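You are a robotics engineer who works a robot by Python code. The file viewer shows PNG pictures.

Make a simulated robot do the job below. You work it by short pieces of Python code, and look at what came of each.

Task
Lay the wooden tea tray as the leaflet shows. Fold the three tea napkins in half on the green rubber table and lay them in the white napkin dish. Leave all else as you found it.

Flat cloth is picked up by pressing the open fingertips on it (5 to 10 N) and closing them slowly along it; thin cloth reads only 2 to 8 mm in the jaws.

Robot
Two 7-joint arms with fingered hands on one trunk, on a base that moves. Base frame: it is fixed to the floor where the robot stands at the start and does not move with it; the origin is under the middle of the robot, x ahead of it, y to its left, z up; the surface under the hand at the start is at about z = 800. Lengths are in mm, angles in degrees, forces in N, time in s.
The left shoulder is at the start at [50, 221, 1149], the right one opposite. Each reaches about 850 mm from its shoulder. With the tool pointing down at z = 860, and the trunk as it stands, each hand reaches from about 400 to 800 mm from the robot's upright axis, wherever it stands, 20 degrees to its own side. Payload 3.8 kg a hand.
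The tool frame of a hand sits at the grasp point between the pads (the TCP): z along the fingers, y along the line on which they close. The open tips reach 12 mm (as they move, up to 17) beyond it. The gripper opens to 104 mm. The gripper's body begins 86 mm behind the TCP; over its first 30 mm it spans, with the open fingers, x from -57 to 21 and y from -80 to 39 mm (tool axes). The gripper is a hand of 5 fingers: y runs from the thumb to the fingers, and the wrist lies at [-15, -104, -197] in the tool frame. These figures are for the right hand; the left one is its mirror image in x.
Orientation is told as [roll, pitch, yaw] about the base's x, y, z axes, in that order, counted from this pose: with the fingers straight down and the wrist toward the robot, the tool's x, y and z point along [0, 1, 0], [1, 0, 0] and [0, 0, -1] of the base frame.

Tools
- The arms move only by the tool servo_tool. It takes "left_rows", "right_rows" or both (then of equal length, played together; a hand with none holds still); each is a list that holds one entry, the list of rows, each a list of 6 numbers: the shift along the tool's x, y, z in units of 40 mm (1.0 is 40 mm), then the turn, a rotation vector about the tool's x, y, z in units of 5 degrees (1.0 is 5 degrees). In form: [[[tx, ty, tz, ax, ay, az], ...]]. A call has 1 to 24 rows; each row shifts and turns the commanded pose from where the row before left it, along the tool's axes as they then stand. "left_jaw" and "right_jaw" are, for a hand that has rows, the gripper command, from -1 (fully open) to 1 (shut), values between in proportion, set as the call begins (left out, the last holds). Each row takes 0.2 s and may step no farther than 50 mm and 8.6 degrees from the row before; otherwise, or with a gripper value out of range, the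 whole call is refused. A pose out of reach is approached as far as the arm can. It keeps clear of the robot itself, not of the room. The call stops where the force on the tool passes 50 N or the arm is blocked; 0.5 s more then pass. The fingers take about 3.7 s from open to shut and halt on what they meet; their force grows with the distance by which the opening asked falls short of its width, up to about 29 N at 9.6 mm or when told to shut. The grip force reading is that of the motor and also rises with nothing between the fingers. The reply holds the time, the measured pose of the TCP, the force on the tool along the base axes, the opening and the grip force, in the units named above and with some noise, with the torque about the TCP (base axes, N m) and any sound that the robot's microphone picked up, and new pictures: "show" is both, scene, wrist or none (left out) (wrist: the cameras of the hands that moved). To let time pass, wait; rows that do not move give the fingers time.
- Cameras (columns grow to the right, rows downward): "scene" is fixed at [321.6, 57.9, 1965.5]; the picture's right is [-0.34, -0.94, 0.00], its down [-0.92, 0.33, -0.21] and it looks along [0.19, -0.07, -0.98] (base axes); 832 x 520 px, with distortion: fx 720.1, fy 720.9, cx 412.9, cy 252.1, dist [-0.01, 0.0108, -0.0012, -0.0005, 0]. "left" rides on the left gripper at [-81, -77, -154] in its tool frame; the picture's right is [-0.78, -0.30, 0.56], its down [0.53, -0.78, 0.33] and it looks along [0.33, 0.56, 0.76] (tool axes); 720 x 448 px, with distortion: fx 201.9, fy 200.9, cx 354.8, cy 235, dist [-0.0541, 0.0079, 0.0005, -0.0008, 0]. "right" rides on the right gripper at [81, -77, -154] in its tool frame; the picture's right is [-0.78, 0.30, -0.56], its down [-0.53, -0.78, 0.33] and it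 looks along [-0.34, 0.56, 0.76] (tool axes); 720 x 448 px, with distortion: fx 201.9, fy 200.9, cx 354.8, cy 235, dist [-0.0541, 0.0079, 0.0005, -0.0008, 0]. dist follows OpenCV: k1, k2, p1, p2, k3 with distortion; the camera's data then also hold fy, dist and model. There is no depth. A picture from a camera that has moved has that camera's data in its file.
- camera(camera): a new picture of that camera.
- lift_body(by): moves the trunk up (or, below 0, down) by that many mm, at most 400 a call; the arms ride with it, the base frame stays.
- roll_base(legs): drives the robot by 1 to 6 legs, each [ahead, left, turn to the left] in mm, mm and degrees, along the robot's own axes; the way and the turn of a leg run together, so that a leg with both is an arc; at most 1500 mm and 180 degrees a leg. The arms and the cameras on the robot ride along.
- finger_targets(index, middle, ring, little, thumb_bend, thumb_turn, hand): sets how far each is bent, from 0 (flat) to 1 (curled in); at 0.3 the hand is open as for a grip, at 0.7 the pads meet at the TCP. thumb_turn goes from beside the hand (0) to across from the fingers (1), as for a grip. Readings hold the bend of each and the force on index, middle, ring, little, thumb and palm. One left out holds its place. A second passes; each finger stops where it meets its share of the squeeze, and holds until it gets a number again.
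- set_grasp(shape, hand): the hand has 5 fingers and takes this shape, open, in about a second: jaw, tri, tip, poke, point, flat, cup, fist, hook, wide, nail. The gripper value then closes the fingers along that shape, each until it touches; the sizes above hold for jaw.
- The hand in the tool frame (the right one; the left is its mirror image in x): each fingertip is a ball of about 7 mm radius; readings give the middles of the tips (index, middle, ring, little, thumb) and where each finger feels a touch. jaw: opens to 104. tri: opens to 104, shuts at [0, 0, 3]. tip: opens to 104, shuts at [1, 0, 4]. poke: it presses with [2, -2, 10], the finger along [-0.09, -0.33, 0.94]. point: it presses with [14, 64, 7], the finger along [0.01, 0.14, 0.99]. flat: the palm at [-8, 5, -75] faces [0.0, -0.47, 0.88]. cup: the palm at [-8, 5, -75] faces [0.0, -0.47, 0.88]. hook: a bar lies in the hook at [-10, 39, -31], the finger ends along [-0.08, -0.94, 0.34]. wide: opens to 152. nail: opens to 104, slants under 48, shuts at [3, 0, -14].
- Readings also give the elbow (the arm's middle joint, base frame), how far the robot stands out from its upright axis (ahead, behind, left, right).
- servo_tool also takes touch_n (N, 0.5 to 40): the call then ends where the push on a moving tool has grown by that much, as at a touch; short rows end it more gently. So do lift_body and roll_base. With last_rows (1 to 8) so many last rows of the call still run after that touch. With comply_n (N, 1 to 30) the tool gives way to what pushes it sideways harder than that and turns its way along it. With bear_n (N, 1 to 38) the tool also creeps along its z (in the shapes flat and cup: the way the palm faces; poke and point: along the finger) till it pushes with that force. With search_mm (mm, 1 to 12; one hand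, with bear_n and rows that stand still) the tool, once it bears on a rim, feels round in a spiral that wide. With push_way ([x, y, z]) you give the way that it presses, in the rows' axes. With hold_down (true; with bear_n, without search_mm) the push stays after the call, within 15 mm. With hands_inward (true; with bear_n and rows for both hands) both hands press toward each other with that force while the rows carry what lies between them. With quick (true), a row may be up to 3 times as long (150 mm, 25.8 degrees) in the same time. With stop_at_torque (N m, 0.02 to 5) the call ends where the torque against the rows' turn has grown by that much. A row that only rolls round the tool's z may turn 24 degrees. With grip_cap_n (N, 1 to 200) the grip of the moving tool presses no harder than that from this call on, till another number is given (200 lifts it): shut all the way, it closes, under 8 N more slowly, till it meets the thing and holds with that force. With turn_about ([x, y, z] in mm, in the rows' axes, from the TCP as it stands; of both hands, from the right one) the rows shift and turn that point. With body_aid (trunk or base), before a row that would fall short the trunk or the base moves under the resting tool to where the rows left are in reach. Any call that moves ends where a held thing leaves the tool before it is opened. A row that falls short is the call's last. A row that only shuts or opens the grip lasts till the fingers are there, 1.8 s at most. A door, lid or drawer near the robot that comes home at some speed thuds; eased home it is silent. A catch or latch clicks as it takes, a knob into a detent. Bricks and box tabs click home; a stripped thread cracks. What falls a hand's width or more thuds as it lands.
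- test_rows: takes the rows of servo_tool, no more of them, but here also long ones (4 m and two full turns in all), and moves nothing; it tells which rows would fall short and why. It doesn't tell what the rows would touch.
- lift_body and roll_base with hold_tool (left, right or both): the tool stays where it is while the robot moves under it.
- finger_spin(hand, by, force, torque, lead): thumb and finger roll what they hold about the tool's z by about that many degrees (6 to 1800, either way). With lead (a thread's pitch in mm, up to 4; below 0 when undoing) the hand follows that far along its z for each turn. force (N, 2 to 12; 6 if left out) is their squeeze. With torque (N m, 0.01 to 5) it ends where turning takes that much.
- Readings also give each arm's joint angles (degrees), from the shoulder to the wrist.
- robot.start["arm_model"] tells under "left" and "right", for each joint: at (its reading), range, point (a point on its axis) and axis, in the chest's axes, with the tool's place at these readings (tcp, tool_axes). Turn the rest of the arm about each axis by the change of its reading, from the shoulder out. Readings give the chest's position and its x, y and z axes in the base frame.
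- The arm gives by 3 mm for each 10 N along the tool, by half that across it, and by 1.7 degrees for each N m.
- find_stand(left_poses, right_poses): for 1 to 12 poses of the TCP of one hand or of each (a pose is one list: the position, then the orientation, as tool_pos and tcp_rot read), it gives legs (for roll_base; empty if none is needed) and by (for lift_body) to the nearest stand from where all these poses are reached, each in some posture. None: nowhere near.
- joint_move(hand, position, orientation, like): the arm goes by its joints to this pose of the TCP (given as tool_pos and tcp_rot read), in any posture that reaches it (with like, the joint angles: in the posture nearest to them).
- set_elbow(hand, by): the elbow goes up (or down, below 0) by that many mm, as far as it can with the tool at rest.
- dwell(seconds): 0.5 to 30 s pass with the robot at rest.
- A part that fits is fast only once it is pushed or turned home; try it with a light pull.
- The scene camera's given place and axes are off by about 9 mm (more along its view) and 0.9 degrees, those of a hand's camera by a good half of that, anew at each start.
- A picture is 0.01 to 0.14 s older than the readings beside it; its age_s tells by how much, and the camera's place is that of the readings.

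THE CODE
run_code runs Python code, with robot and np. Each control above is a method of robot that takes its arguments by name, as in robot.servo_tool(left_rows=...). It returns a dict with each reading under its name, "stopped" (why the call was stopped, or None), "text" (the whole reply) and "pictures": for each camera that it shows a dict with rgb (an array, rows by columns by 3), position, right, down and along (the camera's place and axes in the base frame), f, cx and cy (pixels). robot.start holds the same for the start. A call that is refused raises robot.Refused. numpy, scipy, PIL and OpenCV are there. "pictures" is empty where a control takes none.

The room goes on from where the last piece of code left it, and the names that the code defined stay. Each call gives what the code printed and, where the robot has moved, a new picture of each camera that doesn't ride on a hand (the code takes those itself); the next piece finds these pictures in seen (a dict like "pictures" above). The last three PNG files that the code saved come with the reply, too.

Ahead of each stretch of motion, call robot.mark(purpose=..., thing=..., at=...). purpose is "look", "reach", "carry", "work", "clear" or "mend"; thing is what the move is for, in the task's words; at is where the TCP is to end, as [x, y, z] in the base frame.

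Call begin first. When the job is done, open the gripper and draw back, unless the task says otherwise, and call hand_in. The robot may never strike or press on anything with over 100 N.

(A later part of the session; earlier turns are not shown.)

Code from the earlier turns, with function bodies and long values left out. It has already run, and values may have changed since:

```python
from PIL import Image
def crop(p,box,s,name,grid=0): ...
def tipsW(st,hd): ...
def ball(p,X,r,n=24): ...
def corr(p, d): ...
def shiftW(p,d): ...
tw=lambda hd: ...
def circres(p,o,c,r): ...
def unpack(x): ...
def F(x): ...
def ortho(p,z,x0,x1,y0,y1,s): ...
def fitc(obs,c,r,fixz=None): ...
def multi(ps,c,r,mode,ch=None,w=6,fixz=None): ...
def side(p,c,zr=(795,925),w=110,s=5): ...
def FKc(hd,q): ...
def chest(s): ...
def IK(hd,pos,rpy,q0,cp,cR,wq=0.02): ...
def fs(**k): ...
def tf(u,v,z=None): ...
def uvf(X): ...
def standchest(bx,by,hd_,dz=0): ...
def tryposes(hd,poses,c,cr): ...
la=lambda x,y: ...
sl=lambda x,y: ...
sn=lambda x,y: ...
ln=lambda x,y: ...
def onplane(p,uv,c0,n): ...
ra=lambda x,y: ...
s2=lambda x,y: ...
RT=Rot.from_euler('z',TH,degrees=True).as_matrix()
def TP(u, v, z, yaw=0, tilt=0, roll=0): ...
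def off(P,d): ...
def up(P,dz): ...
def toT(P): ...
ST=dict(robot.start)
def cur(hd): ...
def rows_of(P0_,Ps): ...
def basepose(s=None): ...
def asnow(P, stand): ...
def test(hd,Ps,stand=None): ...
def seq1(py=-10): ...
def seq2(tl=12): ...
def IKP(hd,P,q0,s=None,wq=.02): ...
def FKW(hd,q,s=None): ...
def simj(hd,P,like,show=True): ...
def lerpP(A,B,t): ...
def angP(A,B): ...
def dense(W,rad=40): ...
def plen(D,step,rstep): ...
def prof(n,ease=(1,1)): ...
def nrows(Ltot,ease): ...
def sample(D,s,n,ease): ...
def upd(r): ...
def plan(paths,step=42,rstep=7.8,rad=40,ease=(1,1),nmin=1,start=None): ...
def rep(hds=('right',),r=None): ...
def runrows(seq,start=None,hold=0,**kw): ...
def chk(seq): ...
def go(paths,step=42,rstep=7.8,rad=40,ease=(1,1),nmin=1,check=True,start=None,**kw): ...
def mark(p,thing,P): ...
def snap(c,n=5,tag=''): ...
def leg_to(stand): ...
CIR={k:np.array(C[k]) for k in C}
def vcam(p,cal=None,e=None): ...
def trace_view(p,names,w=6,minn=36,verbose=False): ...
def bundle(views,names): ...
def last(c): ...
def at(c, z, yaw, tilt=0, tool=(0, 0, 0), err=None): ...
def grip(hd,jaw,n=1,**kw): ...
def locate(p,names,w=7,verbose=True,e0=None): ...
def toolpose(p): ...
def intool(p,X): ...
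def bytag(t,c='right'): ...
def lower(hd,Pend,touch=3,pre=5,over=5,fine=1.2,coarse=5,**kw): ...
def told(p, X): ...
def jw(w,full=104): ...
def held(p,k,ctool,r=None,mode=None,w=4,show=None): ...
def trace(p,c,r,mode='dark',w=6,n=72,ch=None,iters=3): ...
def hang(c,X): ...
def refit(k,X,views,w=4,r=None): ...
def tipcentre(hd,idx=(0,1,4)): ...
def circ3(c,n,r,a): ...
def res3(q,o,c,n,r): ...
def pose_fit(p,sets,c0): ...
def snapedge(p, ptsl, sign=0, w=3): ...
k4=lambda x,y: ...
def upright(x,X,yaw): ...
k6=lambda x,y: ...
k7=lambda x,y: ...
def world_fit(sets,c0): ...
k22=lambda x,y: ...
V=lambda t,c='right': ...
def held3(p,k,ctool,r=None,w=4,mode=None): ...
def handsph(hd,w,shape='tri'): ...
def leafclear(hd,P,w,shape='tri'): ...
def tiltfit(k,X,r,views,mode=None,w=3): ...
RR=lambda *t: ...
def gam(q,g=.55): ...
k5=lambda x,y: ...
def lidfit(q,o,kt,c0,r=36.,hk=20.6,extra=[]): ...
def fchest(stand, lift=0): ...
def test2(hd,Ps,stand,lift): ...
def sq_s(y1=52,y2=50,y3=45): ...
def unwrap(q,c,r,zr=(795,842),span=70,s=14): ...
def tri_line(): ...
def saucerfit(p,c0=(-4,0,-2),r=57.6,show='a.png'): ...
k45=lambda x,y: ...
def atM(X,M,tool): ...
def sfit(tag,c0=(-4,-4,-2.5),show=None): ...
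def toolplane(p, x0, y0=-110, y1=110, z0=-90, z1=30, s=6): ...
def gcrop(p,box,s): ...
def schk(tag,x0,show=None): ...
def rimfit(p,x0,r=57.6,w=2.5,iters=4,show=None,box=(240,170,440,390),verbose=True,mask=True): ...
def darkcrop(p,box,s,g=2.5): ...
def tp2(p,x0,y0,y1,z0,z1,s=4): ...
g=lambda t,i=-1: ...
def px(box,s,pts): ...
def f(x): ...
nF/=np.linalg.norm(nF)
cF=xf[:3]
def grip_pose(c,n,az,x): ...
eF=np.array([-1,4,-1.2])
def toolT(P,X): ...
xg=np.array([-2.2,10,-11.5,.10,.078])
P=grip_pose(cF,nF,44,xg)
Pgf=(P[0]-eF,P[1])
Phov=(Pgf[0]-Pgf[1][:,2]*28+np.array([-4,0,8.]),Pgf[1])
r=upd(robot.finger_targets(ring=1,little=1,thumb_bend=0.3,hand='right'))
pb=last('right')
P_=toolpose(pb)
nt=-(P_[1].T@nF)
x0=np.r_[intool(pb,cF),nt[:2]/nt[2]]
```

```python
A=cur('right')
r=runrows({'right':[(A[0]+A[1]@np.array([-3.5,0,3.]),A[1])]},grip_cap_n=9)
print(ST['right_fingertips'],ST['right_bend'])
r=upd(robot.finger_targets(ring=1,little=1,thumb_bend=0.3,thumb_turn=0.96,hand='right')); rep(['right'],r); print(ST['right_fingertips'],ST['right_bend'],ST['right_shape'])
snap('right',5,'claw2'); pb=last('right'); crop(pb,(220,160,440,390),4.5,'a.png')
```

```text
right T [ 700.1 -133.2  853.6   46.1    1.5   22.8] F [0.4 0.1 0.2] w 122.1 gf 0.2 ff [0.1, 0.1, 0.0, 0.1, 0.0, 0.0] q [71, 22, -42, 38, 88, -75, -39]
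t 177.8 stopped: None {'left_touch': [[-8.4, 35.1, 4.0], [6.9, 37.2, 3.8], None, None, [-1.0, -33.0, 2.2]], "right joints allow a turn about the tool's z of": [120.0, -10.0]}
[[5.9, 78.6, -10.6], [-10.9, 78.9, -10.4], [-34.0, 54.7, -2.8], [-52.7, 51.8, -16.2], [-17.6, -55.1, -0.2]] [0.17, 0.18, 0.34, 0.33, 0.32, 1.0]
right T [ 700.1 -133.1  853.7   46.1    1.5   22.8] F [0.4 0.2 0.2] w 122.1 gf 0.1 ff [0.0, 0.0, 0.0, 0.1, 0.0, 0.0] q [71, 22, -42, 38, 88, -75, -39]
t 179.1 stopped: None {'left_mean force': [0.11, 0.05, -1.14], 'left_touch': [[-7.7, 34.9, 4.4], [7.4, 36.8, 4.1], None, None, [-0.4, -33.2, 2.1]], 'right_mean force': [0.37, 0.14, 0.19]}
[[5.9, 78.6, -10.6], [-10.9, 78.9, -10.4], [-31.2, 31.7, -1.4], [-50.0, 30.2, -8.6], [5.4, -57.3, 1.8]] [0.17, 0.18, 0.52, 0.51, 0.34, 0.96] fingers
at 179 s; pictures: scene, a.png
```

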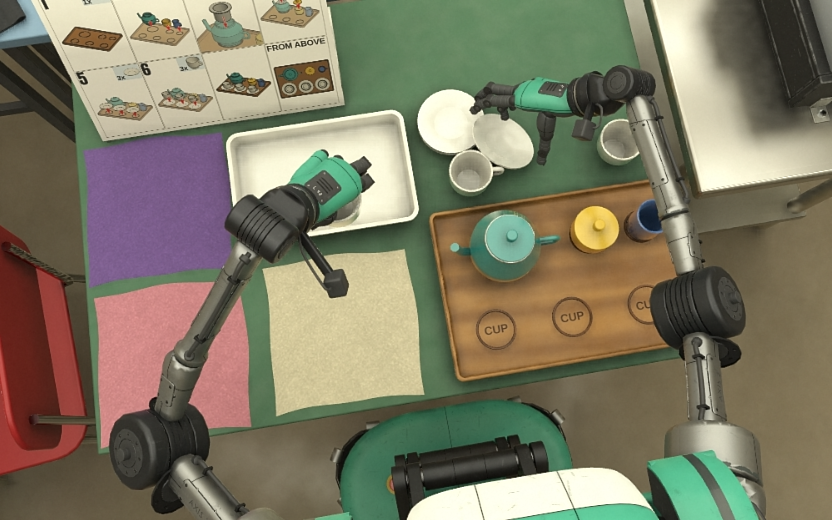

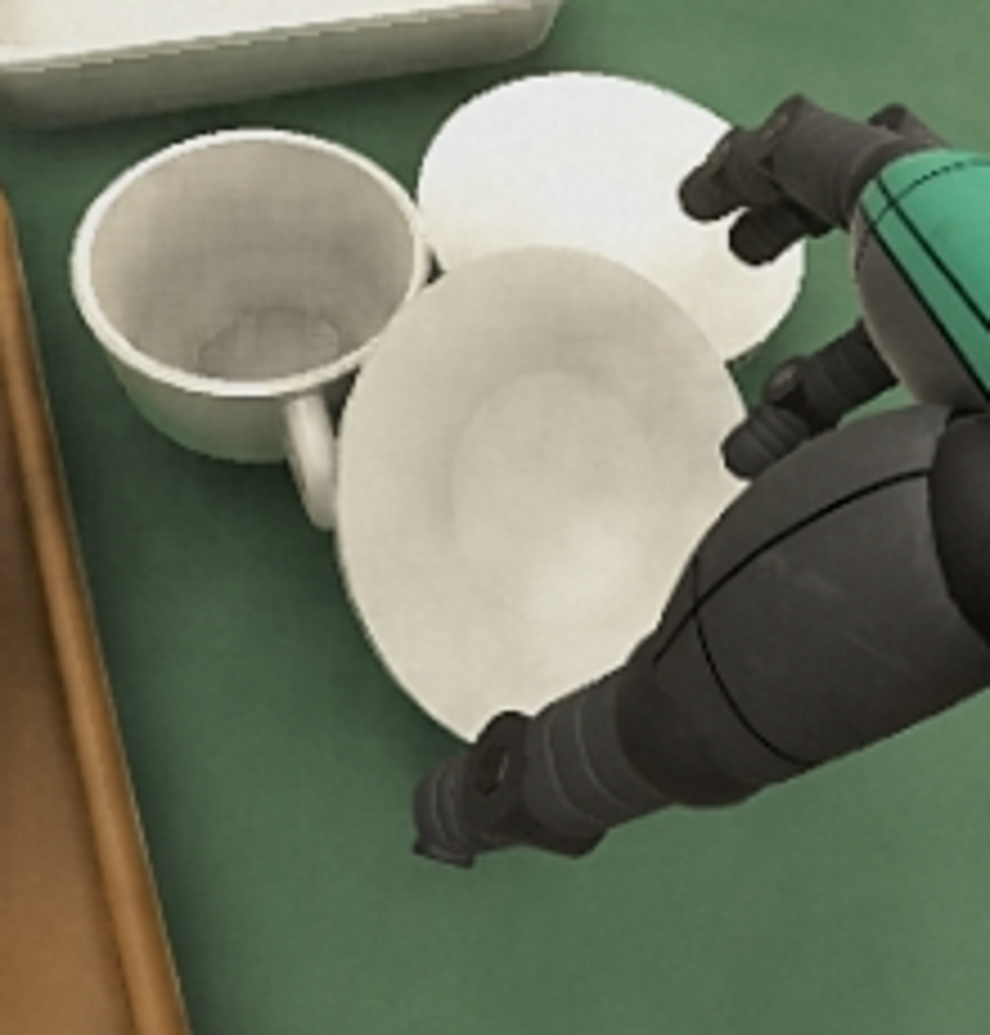

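```python
r=upd(robot.finger_targets(thumb_bend=0.29,thumb_turn=0.973,hand='right')); print(ST['right_fingertips'],ST['right_bend'])
if ST['right_fingertips'][2][2]>-35:
    r=upd(robot.dwell(seconds=1.2)); print(ST['right_fingertips'],ST['right_bend'])
snap('right',5,'claw3'); pb=last('right'); locate(pb,['cupA'],e0=[-1,4,-1.2,0,0,0])
P_=toolpose(pb); nt=-(P_[1].T@nF); x0=np.r_[intool(pb,cF),nt[:2]/nt[2]]; print(x0)
x=rimfit(pb,x0,show='a.png',mask=False,box=(220,160,440,390))
Image.fromarray(np.hstack([tp2(pb,9.,-100,-20,-70,10,6),tp2(pb,13.,20,100,-70,10,6)])).save('b.png')
```

```text
[[5.9, 78.6, -10.6], [-10.9, 78.9, -10.4], [-28.5, 10.1, -8.0], [-42.5, 8.7, -12.2], [3.4, -62.3, 0.3]] [0.17, 0.18, 0.71, 0.69, 0.33, 0.94]
[[5.9, 78.6, -10.6], [-10.9, 78.9, -10.4], [-24.9, -5.8, -18.4], [-36.0, -6.5, -16.0], [3.4, -62.3, 0.3]] [0.17, 0.18, 0.78, 0.76, 0.28, 0.95]
err [-0.82, 2.98, -0.36, -0.01, 0.0, 0.0] {'cupA': (64, 0.2)}
[-3.3 12.7 20.6  0.1  0.1]
claw3 73 tool [-3.7 11.6 18.5] [6.4 4.9] world [ 704.4 -118.9  835.1] lean(u,v) [ 15.8 -23.7] mad 0.19
at 182 s; pictures: scene, a.png, b.png
```

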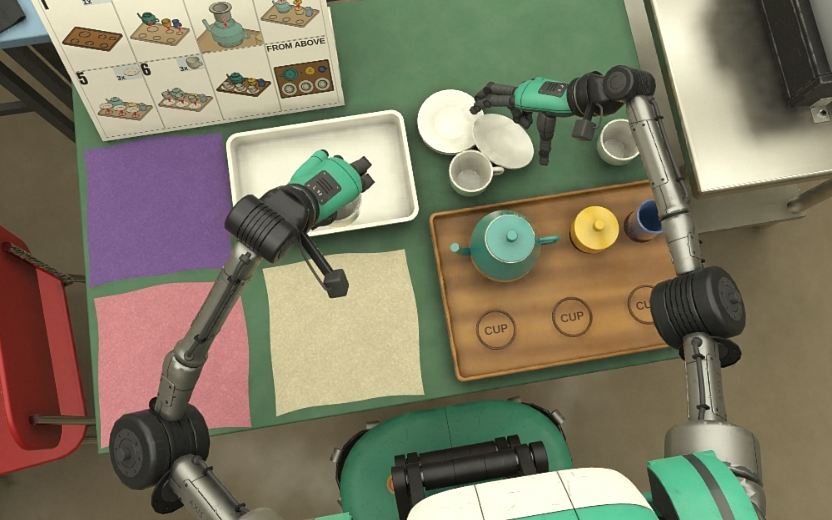

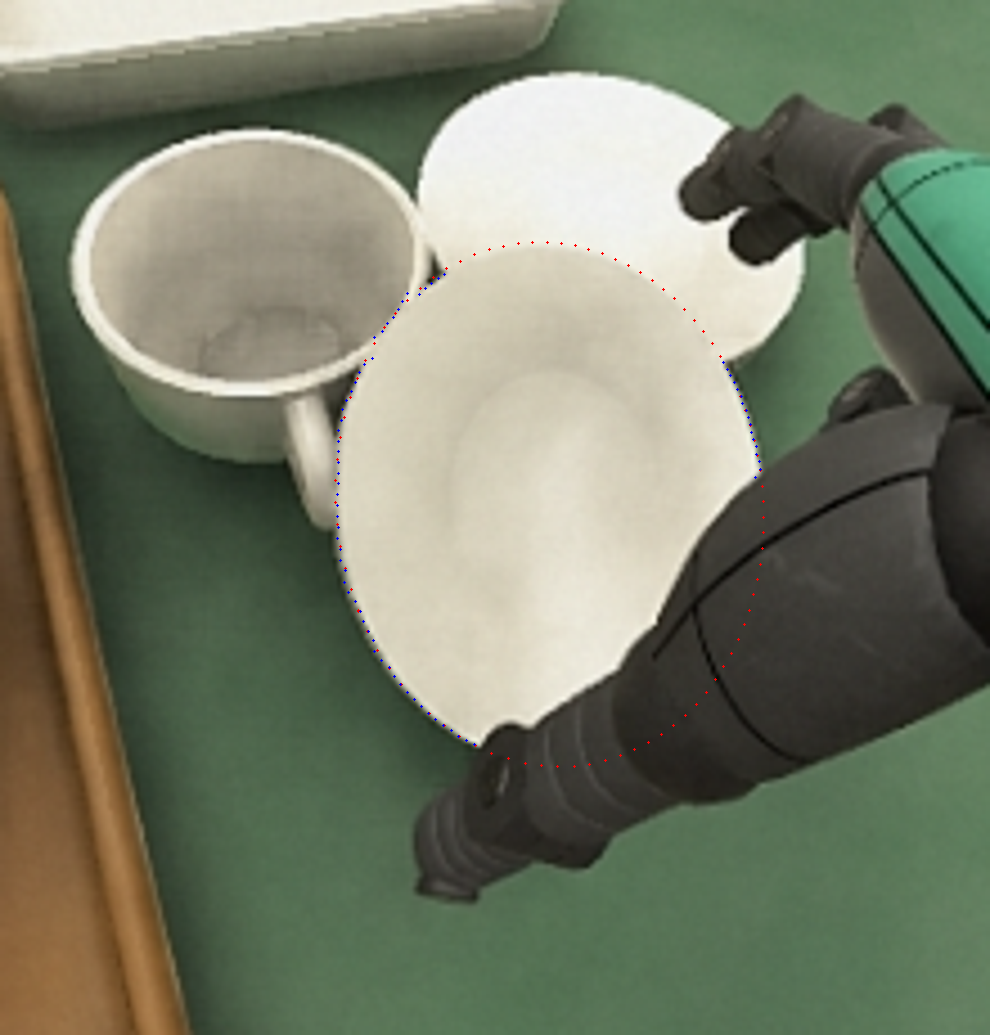

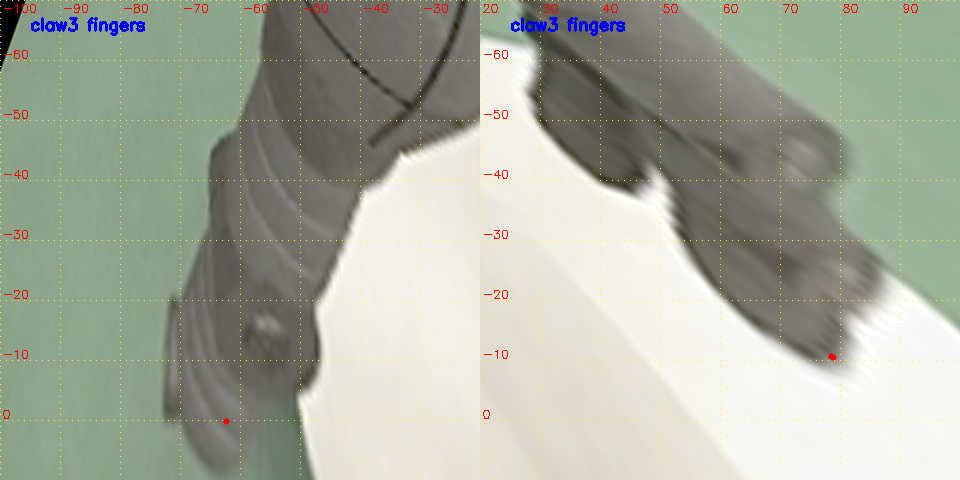

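```python
A=cur('right'); Pg=(A[0]+A[1]@np.array([-1.2,-.5,32.5]),A[1]); print(toT(Pg))
mark('mend','saucer',Pg)
r=runrows({'right':[lerpP(A,Pg,t) for t in np.linspace(0,1,8)[1:]]},touch_n=2.5,grip_cap_n=5)
print(ST['right_fingertips'],ST['right_bend'],ST.get('right_touch') if max(ST['right_finger forces'])>.3 else '')
snap('right',5,'claw4'); pb2=last('right'); pb2['err']=pb['err'].copy()
x=rimfit(pb2,[-2.3,12.8,-12.8,.11,.085],show='a.png',mask=False,box=(220,160,440,390))
```

```text
[ 692.  -124.8  823.3   46.1    1.5   22.8]
right T [ 692.1 -125.5  823.5   46.1    1.5   22.8] F [0.6 0.1 0.3] w 126.5 gf 0.0 ff [0.0, 0.0, 0.0, 0.0, 0.0, 0.1] q [68, 22, -42, 39, 88, -72, -40]
t 183.6 stopped: None {'left_touch': [[-8.2, 34.1, 3.3], [6.6, 37.7, 4.2], None, None, [-0.5, -32.6, 2.1]], "right joints allow a turn about the tool's z of": [120.0, -10.0]}
[[5.9, 78.6, -10.6], [-10.9, 78.9, -10.4], [-23.9, -17.6, -34.4], [-32.9, -16.3, -23.6], [3.4, -62.3, 0.3]] [0.17, 0.18, 0.86, 0.8, 0.28, 0.95] 
claw4 74 tool [ -1.9  11.5 -15.2] [6.2 3.3] world [ 704.  -119.9  836.7] lean(u,v) [ 16.8 -22.5] mad 0.14
at 184 s; pictures: scene, a.png
```

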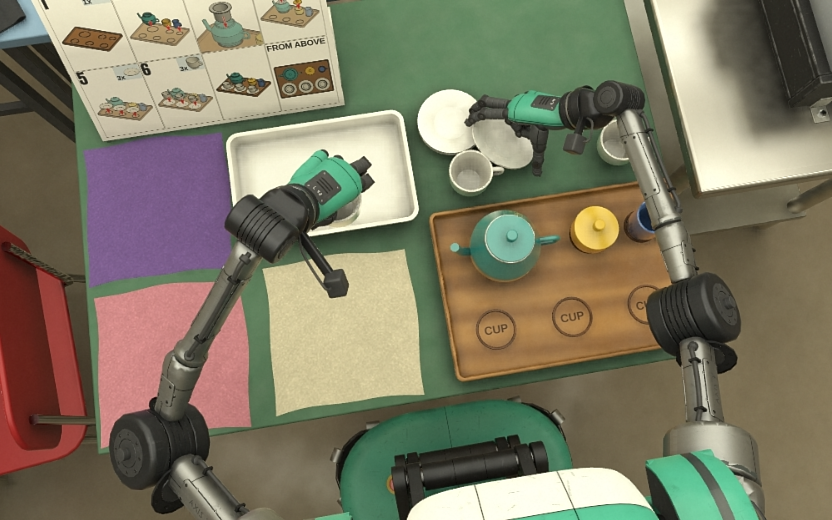

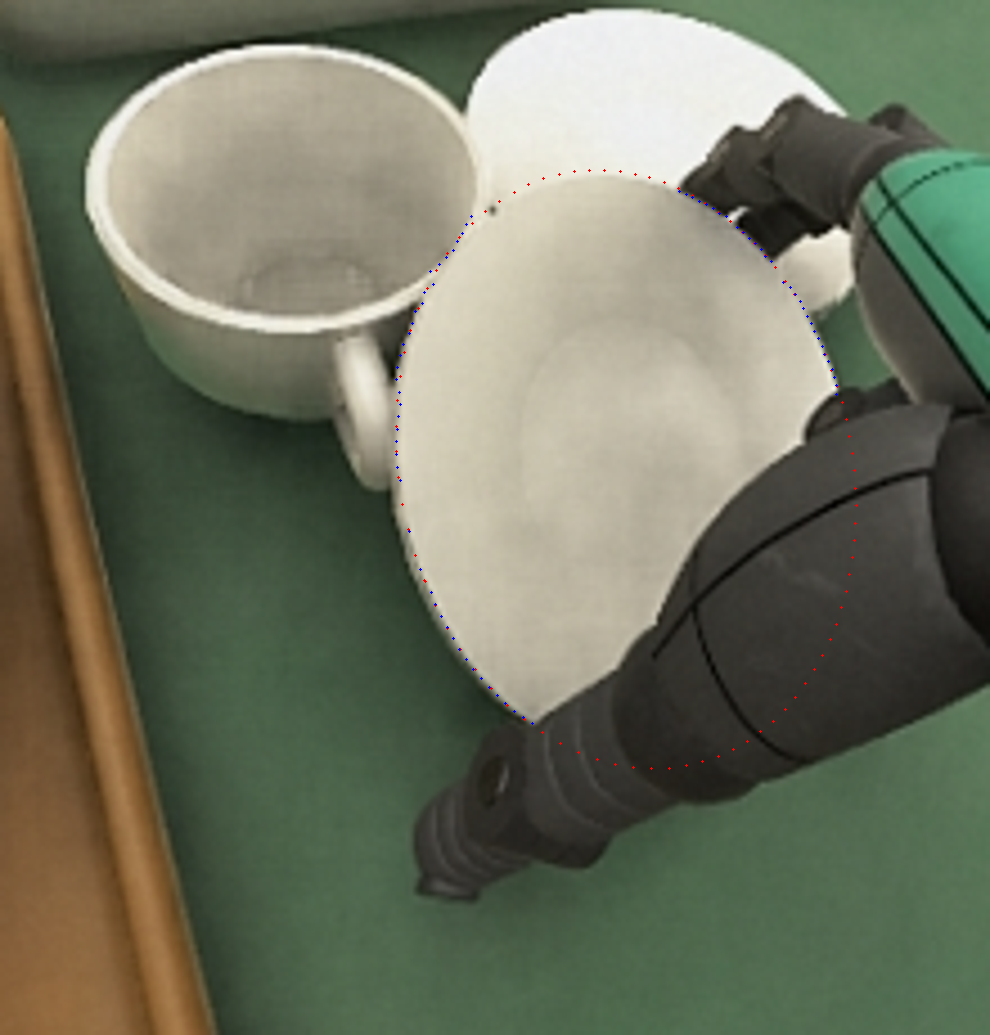

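```python
def fs(): print(ST['t'],'ff',ST['right_finger forces'],'tips',[ST['right_fingertips'][i] for i in (0,1,4)],'touch',ST.get('right_touch'),'F',ST['right_wrist_force'],'bend',ST['right_bend'])
r=upd(robot.finger_targets(thumb_bend=0.52,thumb_turn=1.0,hand='right')); fs()
for i in range(3):
    if ST['right_finger forces'][4]>3.8: break
    r=upd(robot.dwell(seconds=.6)); fs()
snap('right',5,'claw5'); pb2=last('right'); pb2['err']=pb['err'].copy()
x=rimfit(pb2,x+[0,4,0,0,0],show='a.png',mask=False,box=(220,160,440,390))
Image.fromarray(np.hstack([tp2(pb2,9.,-100,-20,-70,10,6),tp2(pb2,13.,20,100,-70,10,6)])).save('b.png')
```

```text
185.0 ff [0.0, 0.0, 0.0, 0.0, 0.1, 0.0] tips [[5.9, 78.6, -10.6], [-10.9, 78.9, -10.4], [-3.9, -56.1, 2.0]] touch [[5.6, 54.3, -2.3], [-10.0, 56.1, -1.1], [-26.2, 54.0, -1.1], None, [-0.5, -57.2, -4.2]] F [0.4, 0.3, 0.2] bend [0.17, 0.18, 0.9, 0.8, 0.34, 0.98]
185.6 ff [1.4, 0.4, 0.1, 0.0, 2.0, 0.0] tips [[5.9, 79.5, -12.3], [-11.0, 80.3, -10.4], [-3.8, -46.0, 4.2]] touch [[7.1, 71.3, -18.3], [-10.8, 74.1, -12.6], None, None, [-2.4, -39.1, -3.7]] F [0.3, -0.2, 0.2] bend [0.16, 0.18, 0.93, 0.8, 0.36, 0.99]
186.2 ff [2.7, 1.2, 0.0, 0.0, 4.2, 0.0] tips [[6.0, 80.8, -12.7], [-11.0, 80.3, -10.4], [-5.4, -43.9, 3.8]] touch [[7.0, 74.0, -18.0], [-11.2, 75.7, -13.5], None, None, [-4.4, -37.7, -3.9]] F [0.4, 0.0, 0.2] bend [0.16, 0.18, 0.93, 0.8, 0.44, 1.0]
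claw5 92 tool [-5.4 18.8 -8.1] [3. 9.] world [ 709.9 -114.8  828.5] lean(u,v) [ 10.7 -24.4] mad 0.16
at 186 s; pictures: scene, a.png, b.png
```

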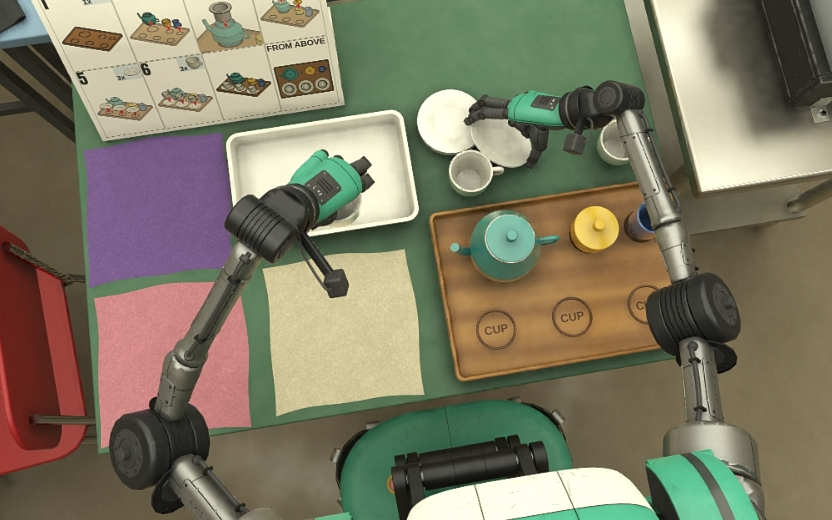

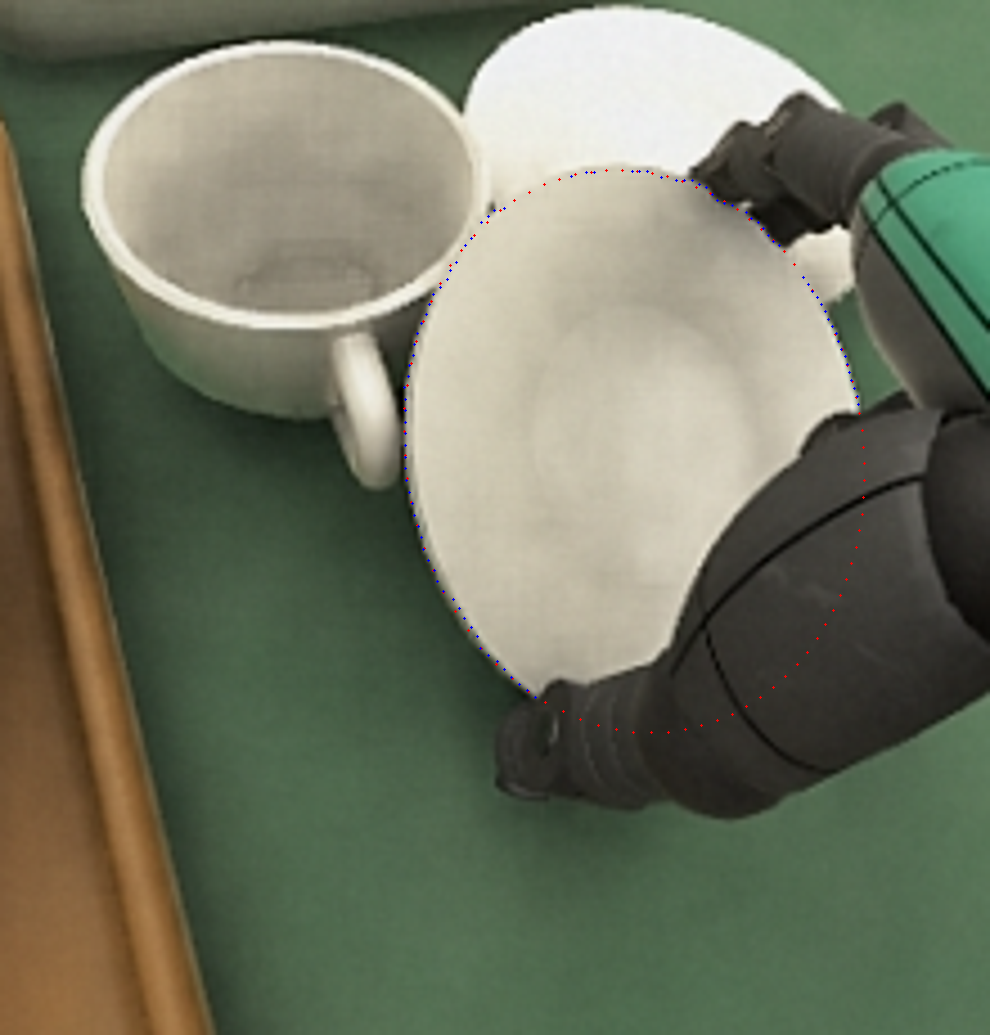

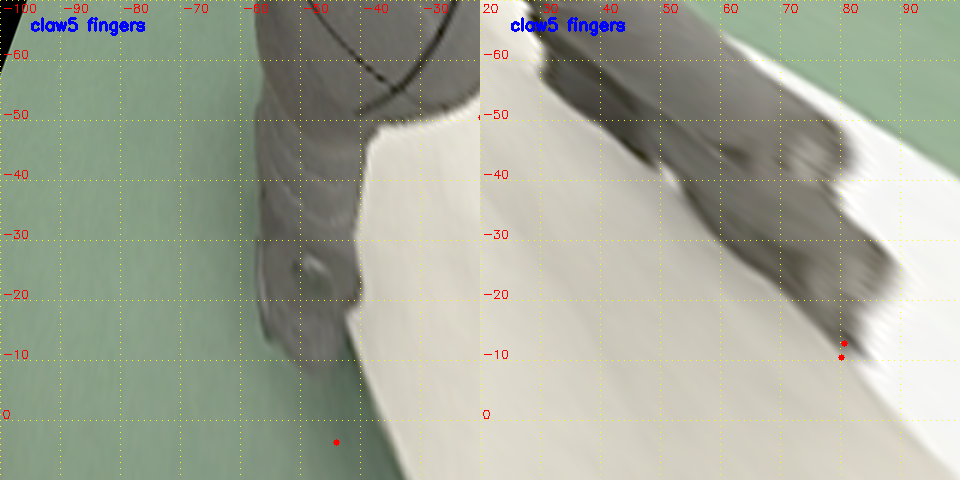

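```python
xh=np.array([-3.2,17.5,-13.,.11,.09])   # from the touches
def spose(x,u,v,z,az): return grip_pose(RT@np.array([u,v,z],float),[0,0,1],az,x)
X3=np.r_[CIR['CUP3'][:2],825.]; mark('carry','saucer',grip_pose(X3,[0,0,1],45,xh))
A=cur('right'); cA=A[0]+A[1]@xh[:3]; print(RT.T@cA)
P1=spose(xh,*(RT.T@cA+[14,-6,24]),45)
def about(Pa,Pb,t,x):
    M=lerpP(Pa,Pb,t)[1]; c=(1-t)*(Pa[0]+Pa[1]@x)+t*(Pb[0]+Pb[1]@x); return (c-M@x,M)
A1=up(A,9); Ps=[up(A,2),up(A,5),A1]+[about(A1,P1,t,xh[:3]) for t in (.1,.24,.4,.56,.72,.88,1)]
cc=CIR['cupA'][:3]
for P in Ps:
    n_=P[1]@np.r_[xh[3:5],1]; C=circ3(P[0]+P[1]@(xh[:3]+[0,0,3])+eF,n_/np.linalg.norm(n_),57.6,np.linspace(0,6.28,120)); d=np.hypot(*(C[:,:2]-cc[:2]).T); i=d.argmin()
    print(toT(P),'to cup axis',round(d[i],1),'z',round(C[i,2],1),'tips z',[round(toolT(P,X)[2]) for X in ([6,81,-12.7],[-11,80,-10.4],[-5,-44,4])])
print(chk({'right':Ps}))
```

```text
[ 710.1 -118.6  834.2]
[ 692.4 -125.4  825.    46.1    1.5   22.8] to cup axis 33.3 z 860.7 tips z [841, 832, 818]
[ 692.4 -125.4  828.    46.1    1.5   22.8] to cup axis 33.3 z 863.7 tips z [844, 835, 821]
[ 692.4 -125.4  832.    46.1    1.5   22.8] to cup axis 33.3 z 867.7 tips z [848, 839, 825]
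[ 694.1 -126.5  833.3   46.1    0.8   19.9] to cup axis 33.4 z 866.5 tips z [848, 840, 827]
[ 696.6 -128.   835.2   46.1   -0.1   15.8] to cup axis 33.8 z 864.7 tips z [849, 842, 830]
[ 699.3 -129.8  837.4   46.1   -1.2   11.2] to cup axis 34.6 z 862.6 tips z [849, 844, 833]
[ 702.1 -131.6  839.8   45.9   -2.3    6.5] to cup axis 35.8 z 860.2 tips z [850, 846, 837]
[ 704.9 -133.4  842.1   45.6   -3.3    1.9] to cup axis 37.4 z 858.0 tips z [850, 848, 841]
[ 707.6 -135.1  844.6   45.3   -4.4   -2.8] to cup axis 39.4 z 855.7 tips z [851, 849, 844]
[ 709.7 -136.5  846.5   45.    -5.1   -6.3] to cup axis 41.1 z 854.0 tips z [851, 851, 847]
every row is in reach
at 186 s; pictures: scene
```

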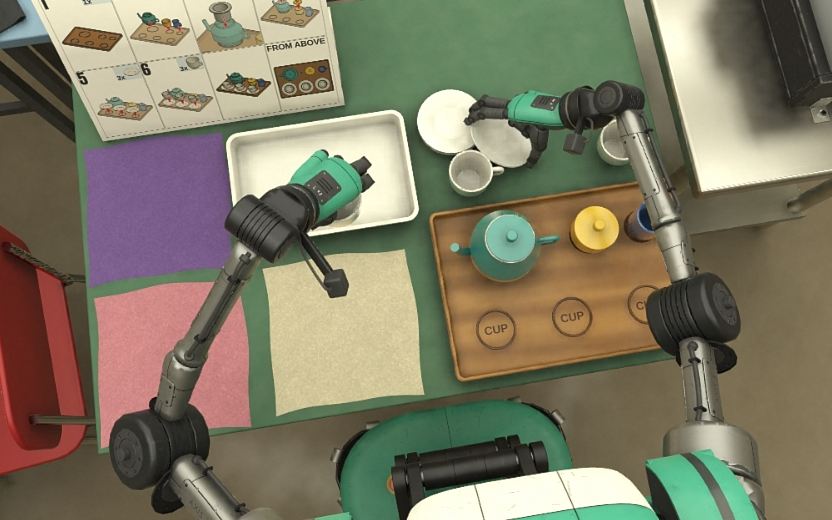

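```python
P1=spose(xh,*(RT.T@cA+[10,-4,37]),45)
Ps=[up(A,2),up(A,5),A1]+[about(A1,P1,t,xh[:3]) for t in (.1,.24,.4,.56,.72,.88,1)]
r=runrows({'right':Ps}); fs()
snap('right',5,'claw6'); pb2=last('right'); pb2['err']=pb['err'].copy()
x=rimfit(pb2,xh,show='a.png',mask=False,box=(220,160,440,390))
```

```text
right T [ 705.4 -134.   860.7   45.    -5.    -6.3] F [ 0.4  0.3 -0.9] w 110.8 gf 4.5 ff [2.6, 1.4, 0.1, 0.1, 4.2, 0.1] q [69, 32, -55, 70, 65, -65, -20]
t 188.4 stopped: None {'left_touch': [[-7.9, 35.5, 4.6], [6.8, 37.2, 4.1], None, None, [-0.6, -33.2, 2.5]], 'right_touch': [[7.1, 74.1, -17.9], [-10.8, 74.5, -14.4], None, None, [-4.3, -37.8, -4.2]], "right joints allow a turn about the tool's z of": [130.0, -40.0]}
188.4 ff [2.6, 1.4, 0.1, 0.1, 4.2, 0.1] tips [[5.9, 80.9, -12.2], [-11.0, 80.3, -10.4], [-5.4, -43.9, 3.8]] touch [[7.1, 74.1, -17.9], [-10.8, 74.5, -14.4], None, None, [-4.3, -37.8, -4.2]] F [0.4, 0.3, -0.9] bend [0.16, 0.18, 0.93, 0.8, 0.45, 1.0]
claw6 87 tool [ -4.2  16.7 -13.1] [4.3 5.8] world [ 718.6 -120.5  872.3] lean(u,v) [-2.   0.9] mad 0.19
at 188 s; pictures: scene, a.png
```

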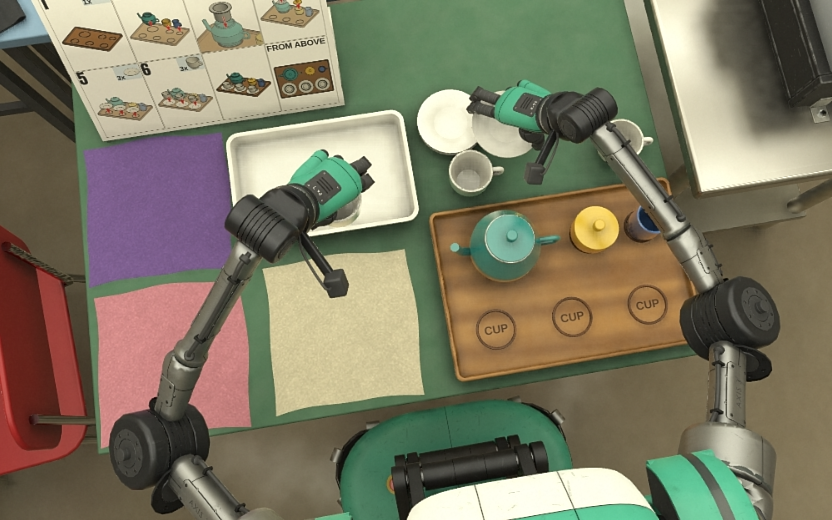

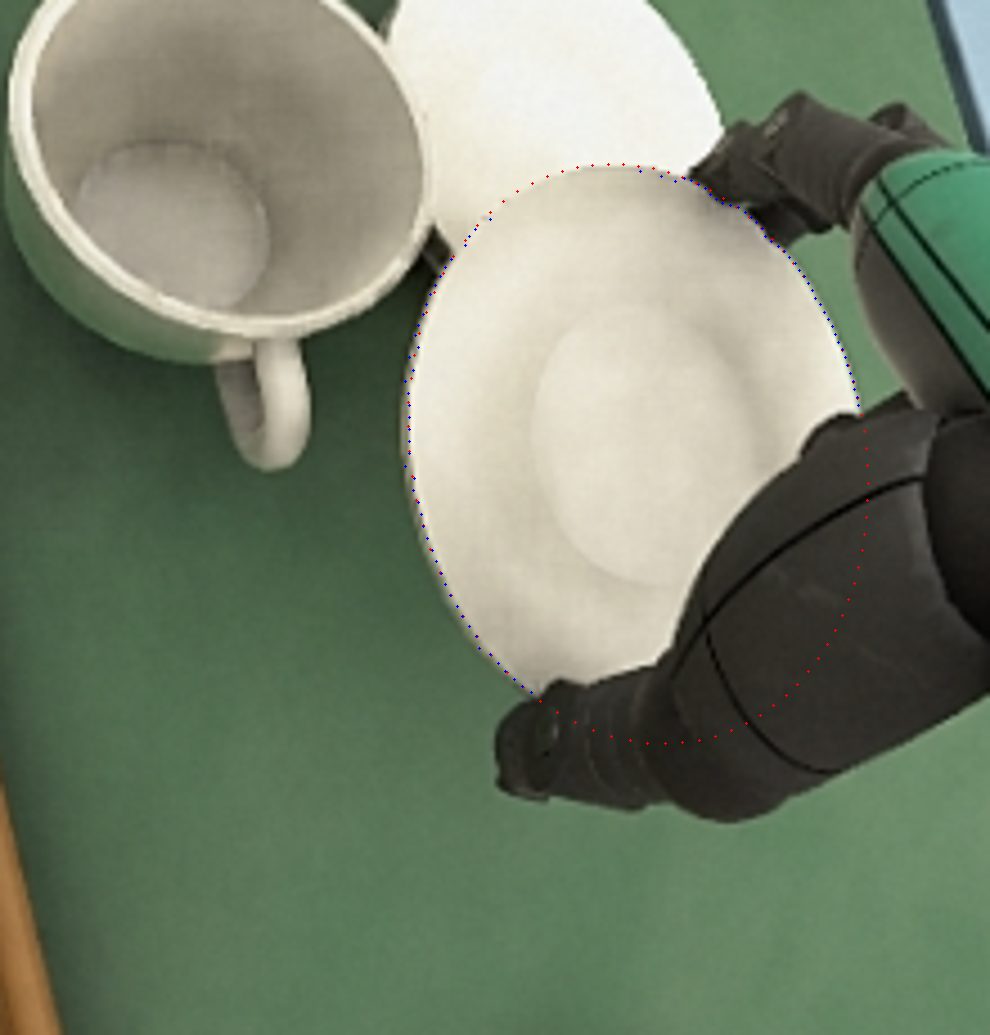

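```python
xh=np.array([-3.8,17.2,-13.,.085,.1])
eN=np.array([-2,1.5,-.7])
def sp(u,v,z,az,e=eN): P=spose(xh,u,v,z,az); return (P[0]-e,P[1])
def route(end_v,az_end,z_end=847):
    W=[sp(640,10,888,48,eF),sp(578,90,870,50,eF),sp(495,98,858,52),sp(410,45,854,54),sp(382,-40,853,55)]
    return W+[sp(382,end_v+70,850,55),sp(394,end_v,z_end,az_end)] if end_v<-100 else W[:-1]+[sp(394,end_v,z_end+4,az_end)]
W=[sp(706,-103,886,45,eF)]+route(-303.8,45)
seq=plan({'right':W},step=28,rad=40); print(len(seq['right']),chk(seq))
pts=np.array([[6,88,-25],[-11,88,-25],[-11,82,-45],[-5,-44,4],[-5,-50,-25],[0,-45,-60],[-57,-80,-86],[-57,39,-86],[-45,30,-35]])
def potd(X):
    d=[np.hypot(X[0]-521,X[1]+81)-56 if X[2]<915 else np.linalg.norm(X-[521,-81,915])-25]
    d+=[np.linalg.norm(X-(np.array([523,3,893])*t+(1-t)*np.array([521,-35,845])))-8 for t in np.linspace(0,1,6)]; return min(d)
for P in seq['right']:
    C=circ3(P[0]+P[1]@xh[:3],[0,0,1.],57.6,np.linspace(0,6.28,60))@RT
    print(np.round(toolT(P,xh[:3])),'hand-pot',round(min(potd(toolT(P,X)) for X in pts)),'saucer-pot',round(min(potd(X) for X in C)))
```

```text
30 right hand would fall short: row 11, 12, 13 (row 11: joint 4 at its end (1 is at the shoulder); short by 56.0 mm and 0.0 degrees; another posture of the arm reaches the last pose; with body_aid the robot looks for a place from which the rows are in reach)
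[ 715. -117.  878.] hand-pot 113 saucer-pot 84
[ 705. -102.  885.] hand-pot 98 saucer-pot 72
[691. -78. 888.] hand-pot 76 saucer-pot 57
[677. -54. 888.] hand-pot 57 saucer-pot 45
[663. -30. 889.] hand-pot 41 saucer-pot 37
[648.  -6. 888.] hand-pot 31 saucer-pot 34
[633.  17. 886.] hand-pot 28 saucer-pot 35
[616.  39. 882.] hand-pot 32 saucer-pot 36
[599.  61. 877.] hand-pot 26 saucer-pot 33
[578.  78. 872.] hand-pot 20 saucer-pot 34
[553.  89. 867.] hand-pot 30 saucer-pot 34
[525.  93. 863.] hand-pot 48 saucer-pot 36
[498.  90. 860.] hand-pot 62 saucer-pot 39
[472.  81. 858.] hand-pot 60 saucer-pot 41
[448.  66. 856.] hand-pot 56 saucer-pot 45
[426.  49. 855.] hand-pot 60 saucer-pot 48
[409.  27. 855.] hand-pot 64 saucer-pot 42
[398.   2. 854.] hand-pot 53 saucer-pot 34
[391. -25. 854.] hand-pot 45 saucer-pot 28
[386. -52. 854.] hand-pot 40 saucer-pot 25
[384. -80. 853.] hand-pot 40 saucer-pot 23
[ 384. -107.  853.] hand-pot 39 saucer-pot 26
[ 384. -135.  852.] hand-pot 35 saucer-pot 34
[ 384. -163.  852.] hand-pot 38 saucer-pot 46
[ 384. -191.  851.] hand-pot 50 saucer-pot 62
[ 385. -219.  851.] hand-pot 66 saucer-pot 80
[ 387. -247.  850.] hand-pot 85 saucer-pot 99
[ 391. -275.  849.] hand-pot 105 saucer-pot 120
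[ 395. -295.  848.] hand-pot 120 saucer-pot 135
[ 396. -305.  848.] hand-pot 129 saucer-pot 143
at 188 s; pictures: scene
```

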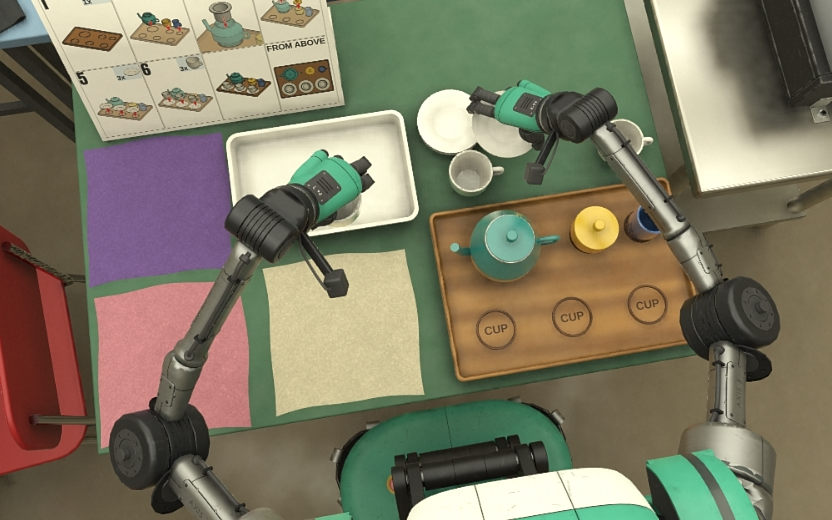

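```python
def route(end_v,az_end,z_end=847):
    W=[sp(640,10,888,48,eF),sp(578,90,870,52,eF),sp(495,98,858,56),sp(415,45,854,62),sp(392,-40,853,68)]
    return W+[sp(392,-170,850,64),sp(394,end_v,z_end,az_end)] if end_v<-250 else (W+[sp(394,end_v,z_end,az_end)] if end_v<-100 else W[:-1]+[sp(394,end_v,z_end+4,az_end)])
W=[sp(706,-103,886,45,eF)]+route(-303.8,45)
seq=plan({'right':W},step=29,rad=40); t=chk(seq); print(len(seq['right']),t)
print([round(min(potd(toolT(P,X)) for X in pts)) for P in seq['right']])
print([round(min(potd(X) for X in circ3(P[0]+P[1]@xh[:3],[0,0,1.],57.6,np.linspace(0,6.28,60))@RT)) for P in seq['right']])
print([round(np.linalg.norm(toolT(P,[-15,-104,-197])-[106,-193,1149])) for P in seq['right']])
if 'short' not in t:
    r=runrows(seq); fs()
    snap('right',5,'s1over'); pb=last('right'); locate(pb,['CUP1','CUP2','milk'],e0=[-2,1.5,-.7,0,0,0])
    xs=rimfit(pb,xh,show='a.png',mask=False,box=(220,160,440,390))
    Image.fromarray(pb['rgb']).resize((1440,896),Image.BICUBIC).save('b.png')
```

```text
29 every row is in reach
[113, 97, 75, 55, 40, 30, 28, 33, 25, 20, 31, 49, 60, 60, 57, 60, 58, 44, 34, 29, 31, 36, 35, 42, 57, 78, 102, 119, 129]
[84, 72, 56, 44, 37, 34, 36, 35, 33, 34, 34, 37, 39, 41, 46, 41, 32, 23, 16, 13, 15, 22, 34, 51, 71, 93, 116, 134, 143]
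[536, 528, 516, 505, 496, 487, 479, 472, 465, 453, 436, 415, 390, 365, 339, 315, 296, 282, 272, 266, 263, 263, 266, 270, 274, 281, 289, 296, 300]
right T [ 380.8 -317.1  835.8   44.9   -6.    -5. ] F [ 0.5  0.3 -0.8] w 110.7 gf 3.8 ff [2.8, 1.5, 0.0, 0.0, 4.2, 0.1] q [46, 112, -68, 133, 95, -27, -29]
t 195.5 stopped: None {'left_touch': [[-7.2, 34.9, 4.2], [6.6, 37.1, 3.2], None, None, [-0.9, -33.1, 1.5]], 'right_touch': [[7.4, 73.8, -17.1], [-10.7, 74.6, -14.1], None, None, [-3.6, -38.5, -3.8]], "right joints allow a turn about the tool's z of": [0.0, -180.0]}
195.5 ff [2.8, 1.5, 0.0, 0.0, 4.2, 0.1] tips [[5.9, 80.9, -12.2], [-11.0, 80.3, -10.4], [-5.4, -43.9, 3.8]] touch [[7.4, 73.8, -17.1], [-10.7, 74.6, -14.1], None, None, [-3.6, -38.5, -3.8]] F [0.5, 0.3, -0.8] bend [0.16, 0.18, 0.93, 0.8, 0.45, 1.0]
err [-2.43, 0.47, 0.18, 0.18, 0.0, -0.07] {'CUP1': (72, 0.11), 'CUP2': (72, 0.13)}
s1over 111 tool [ -4.2  16.9 -12.8] [4.3 6.1] world [ 393.4 -306.5  847.3] lean(u,v) [-0.5  0.3] mad 0.1
at 195 s; pictures: scene, a.png, b.png
```

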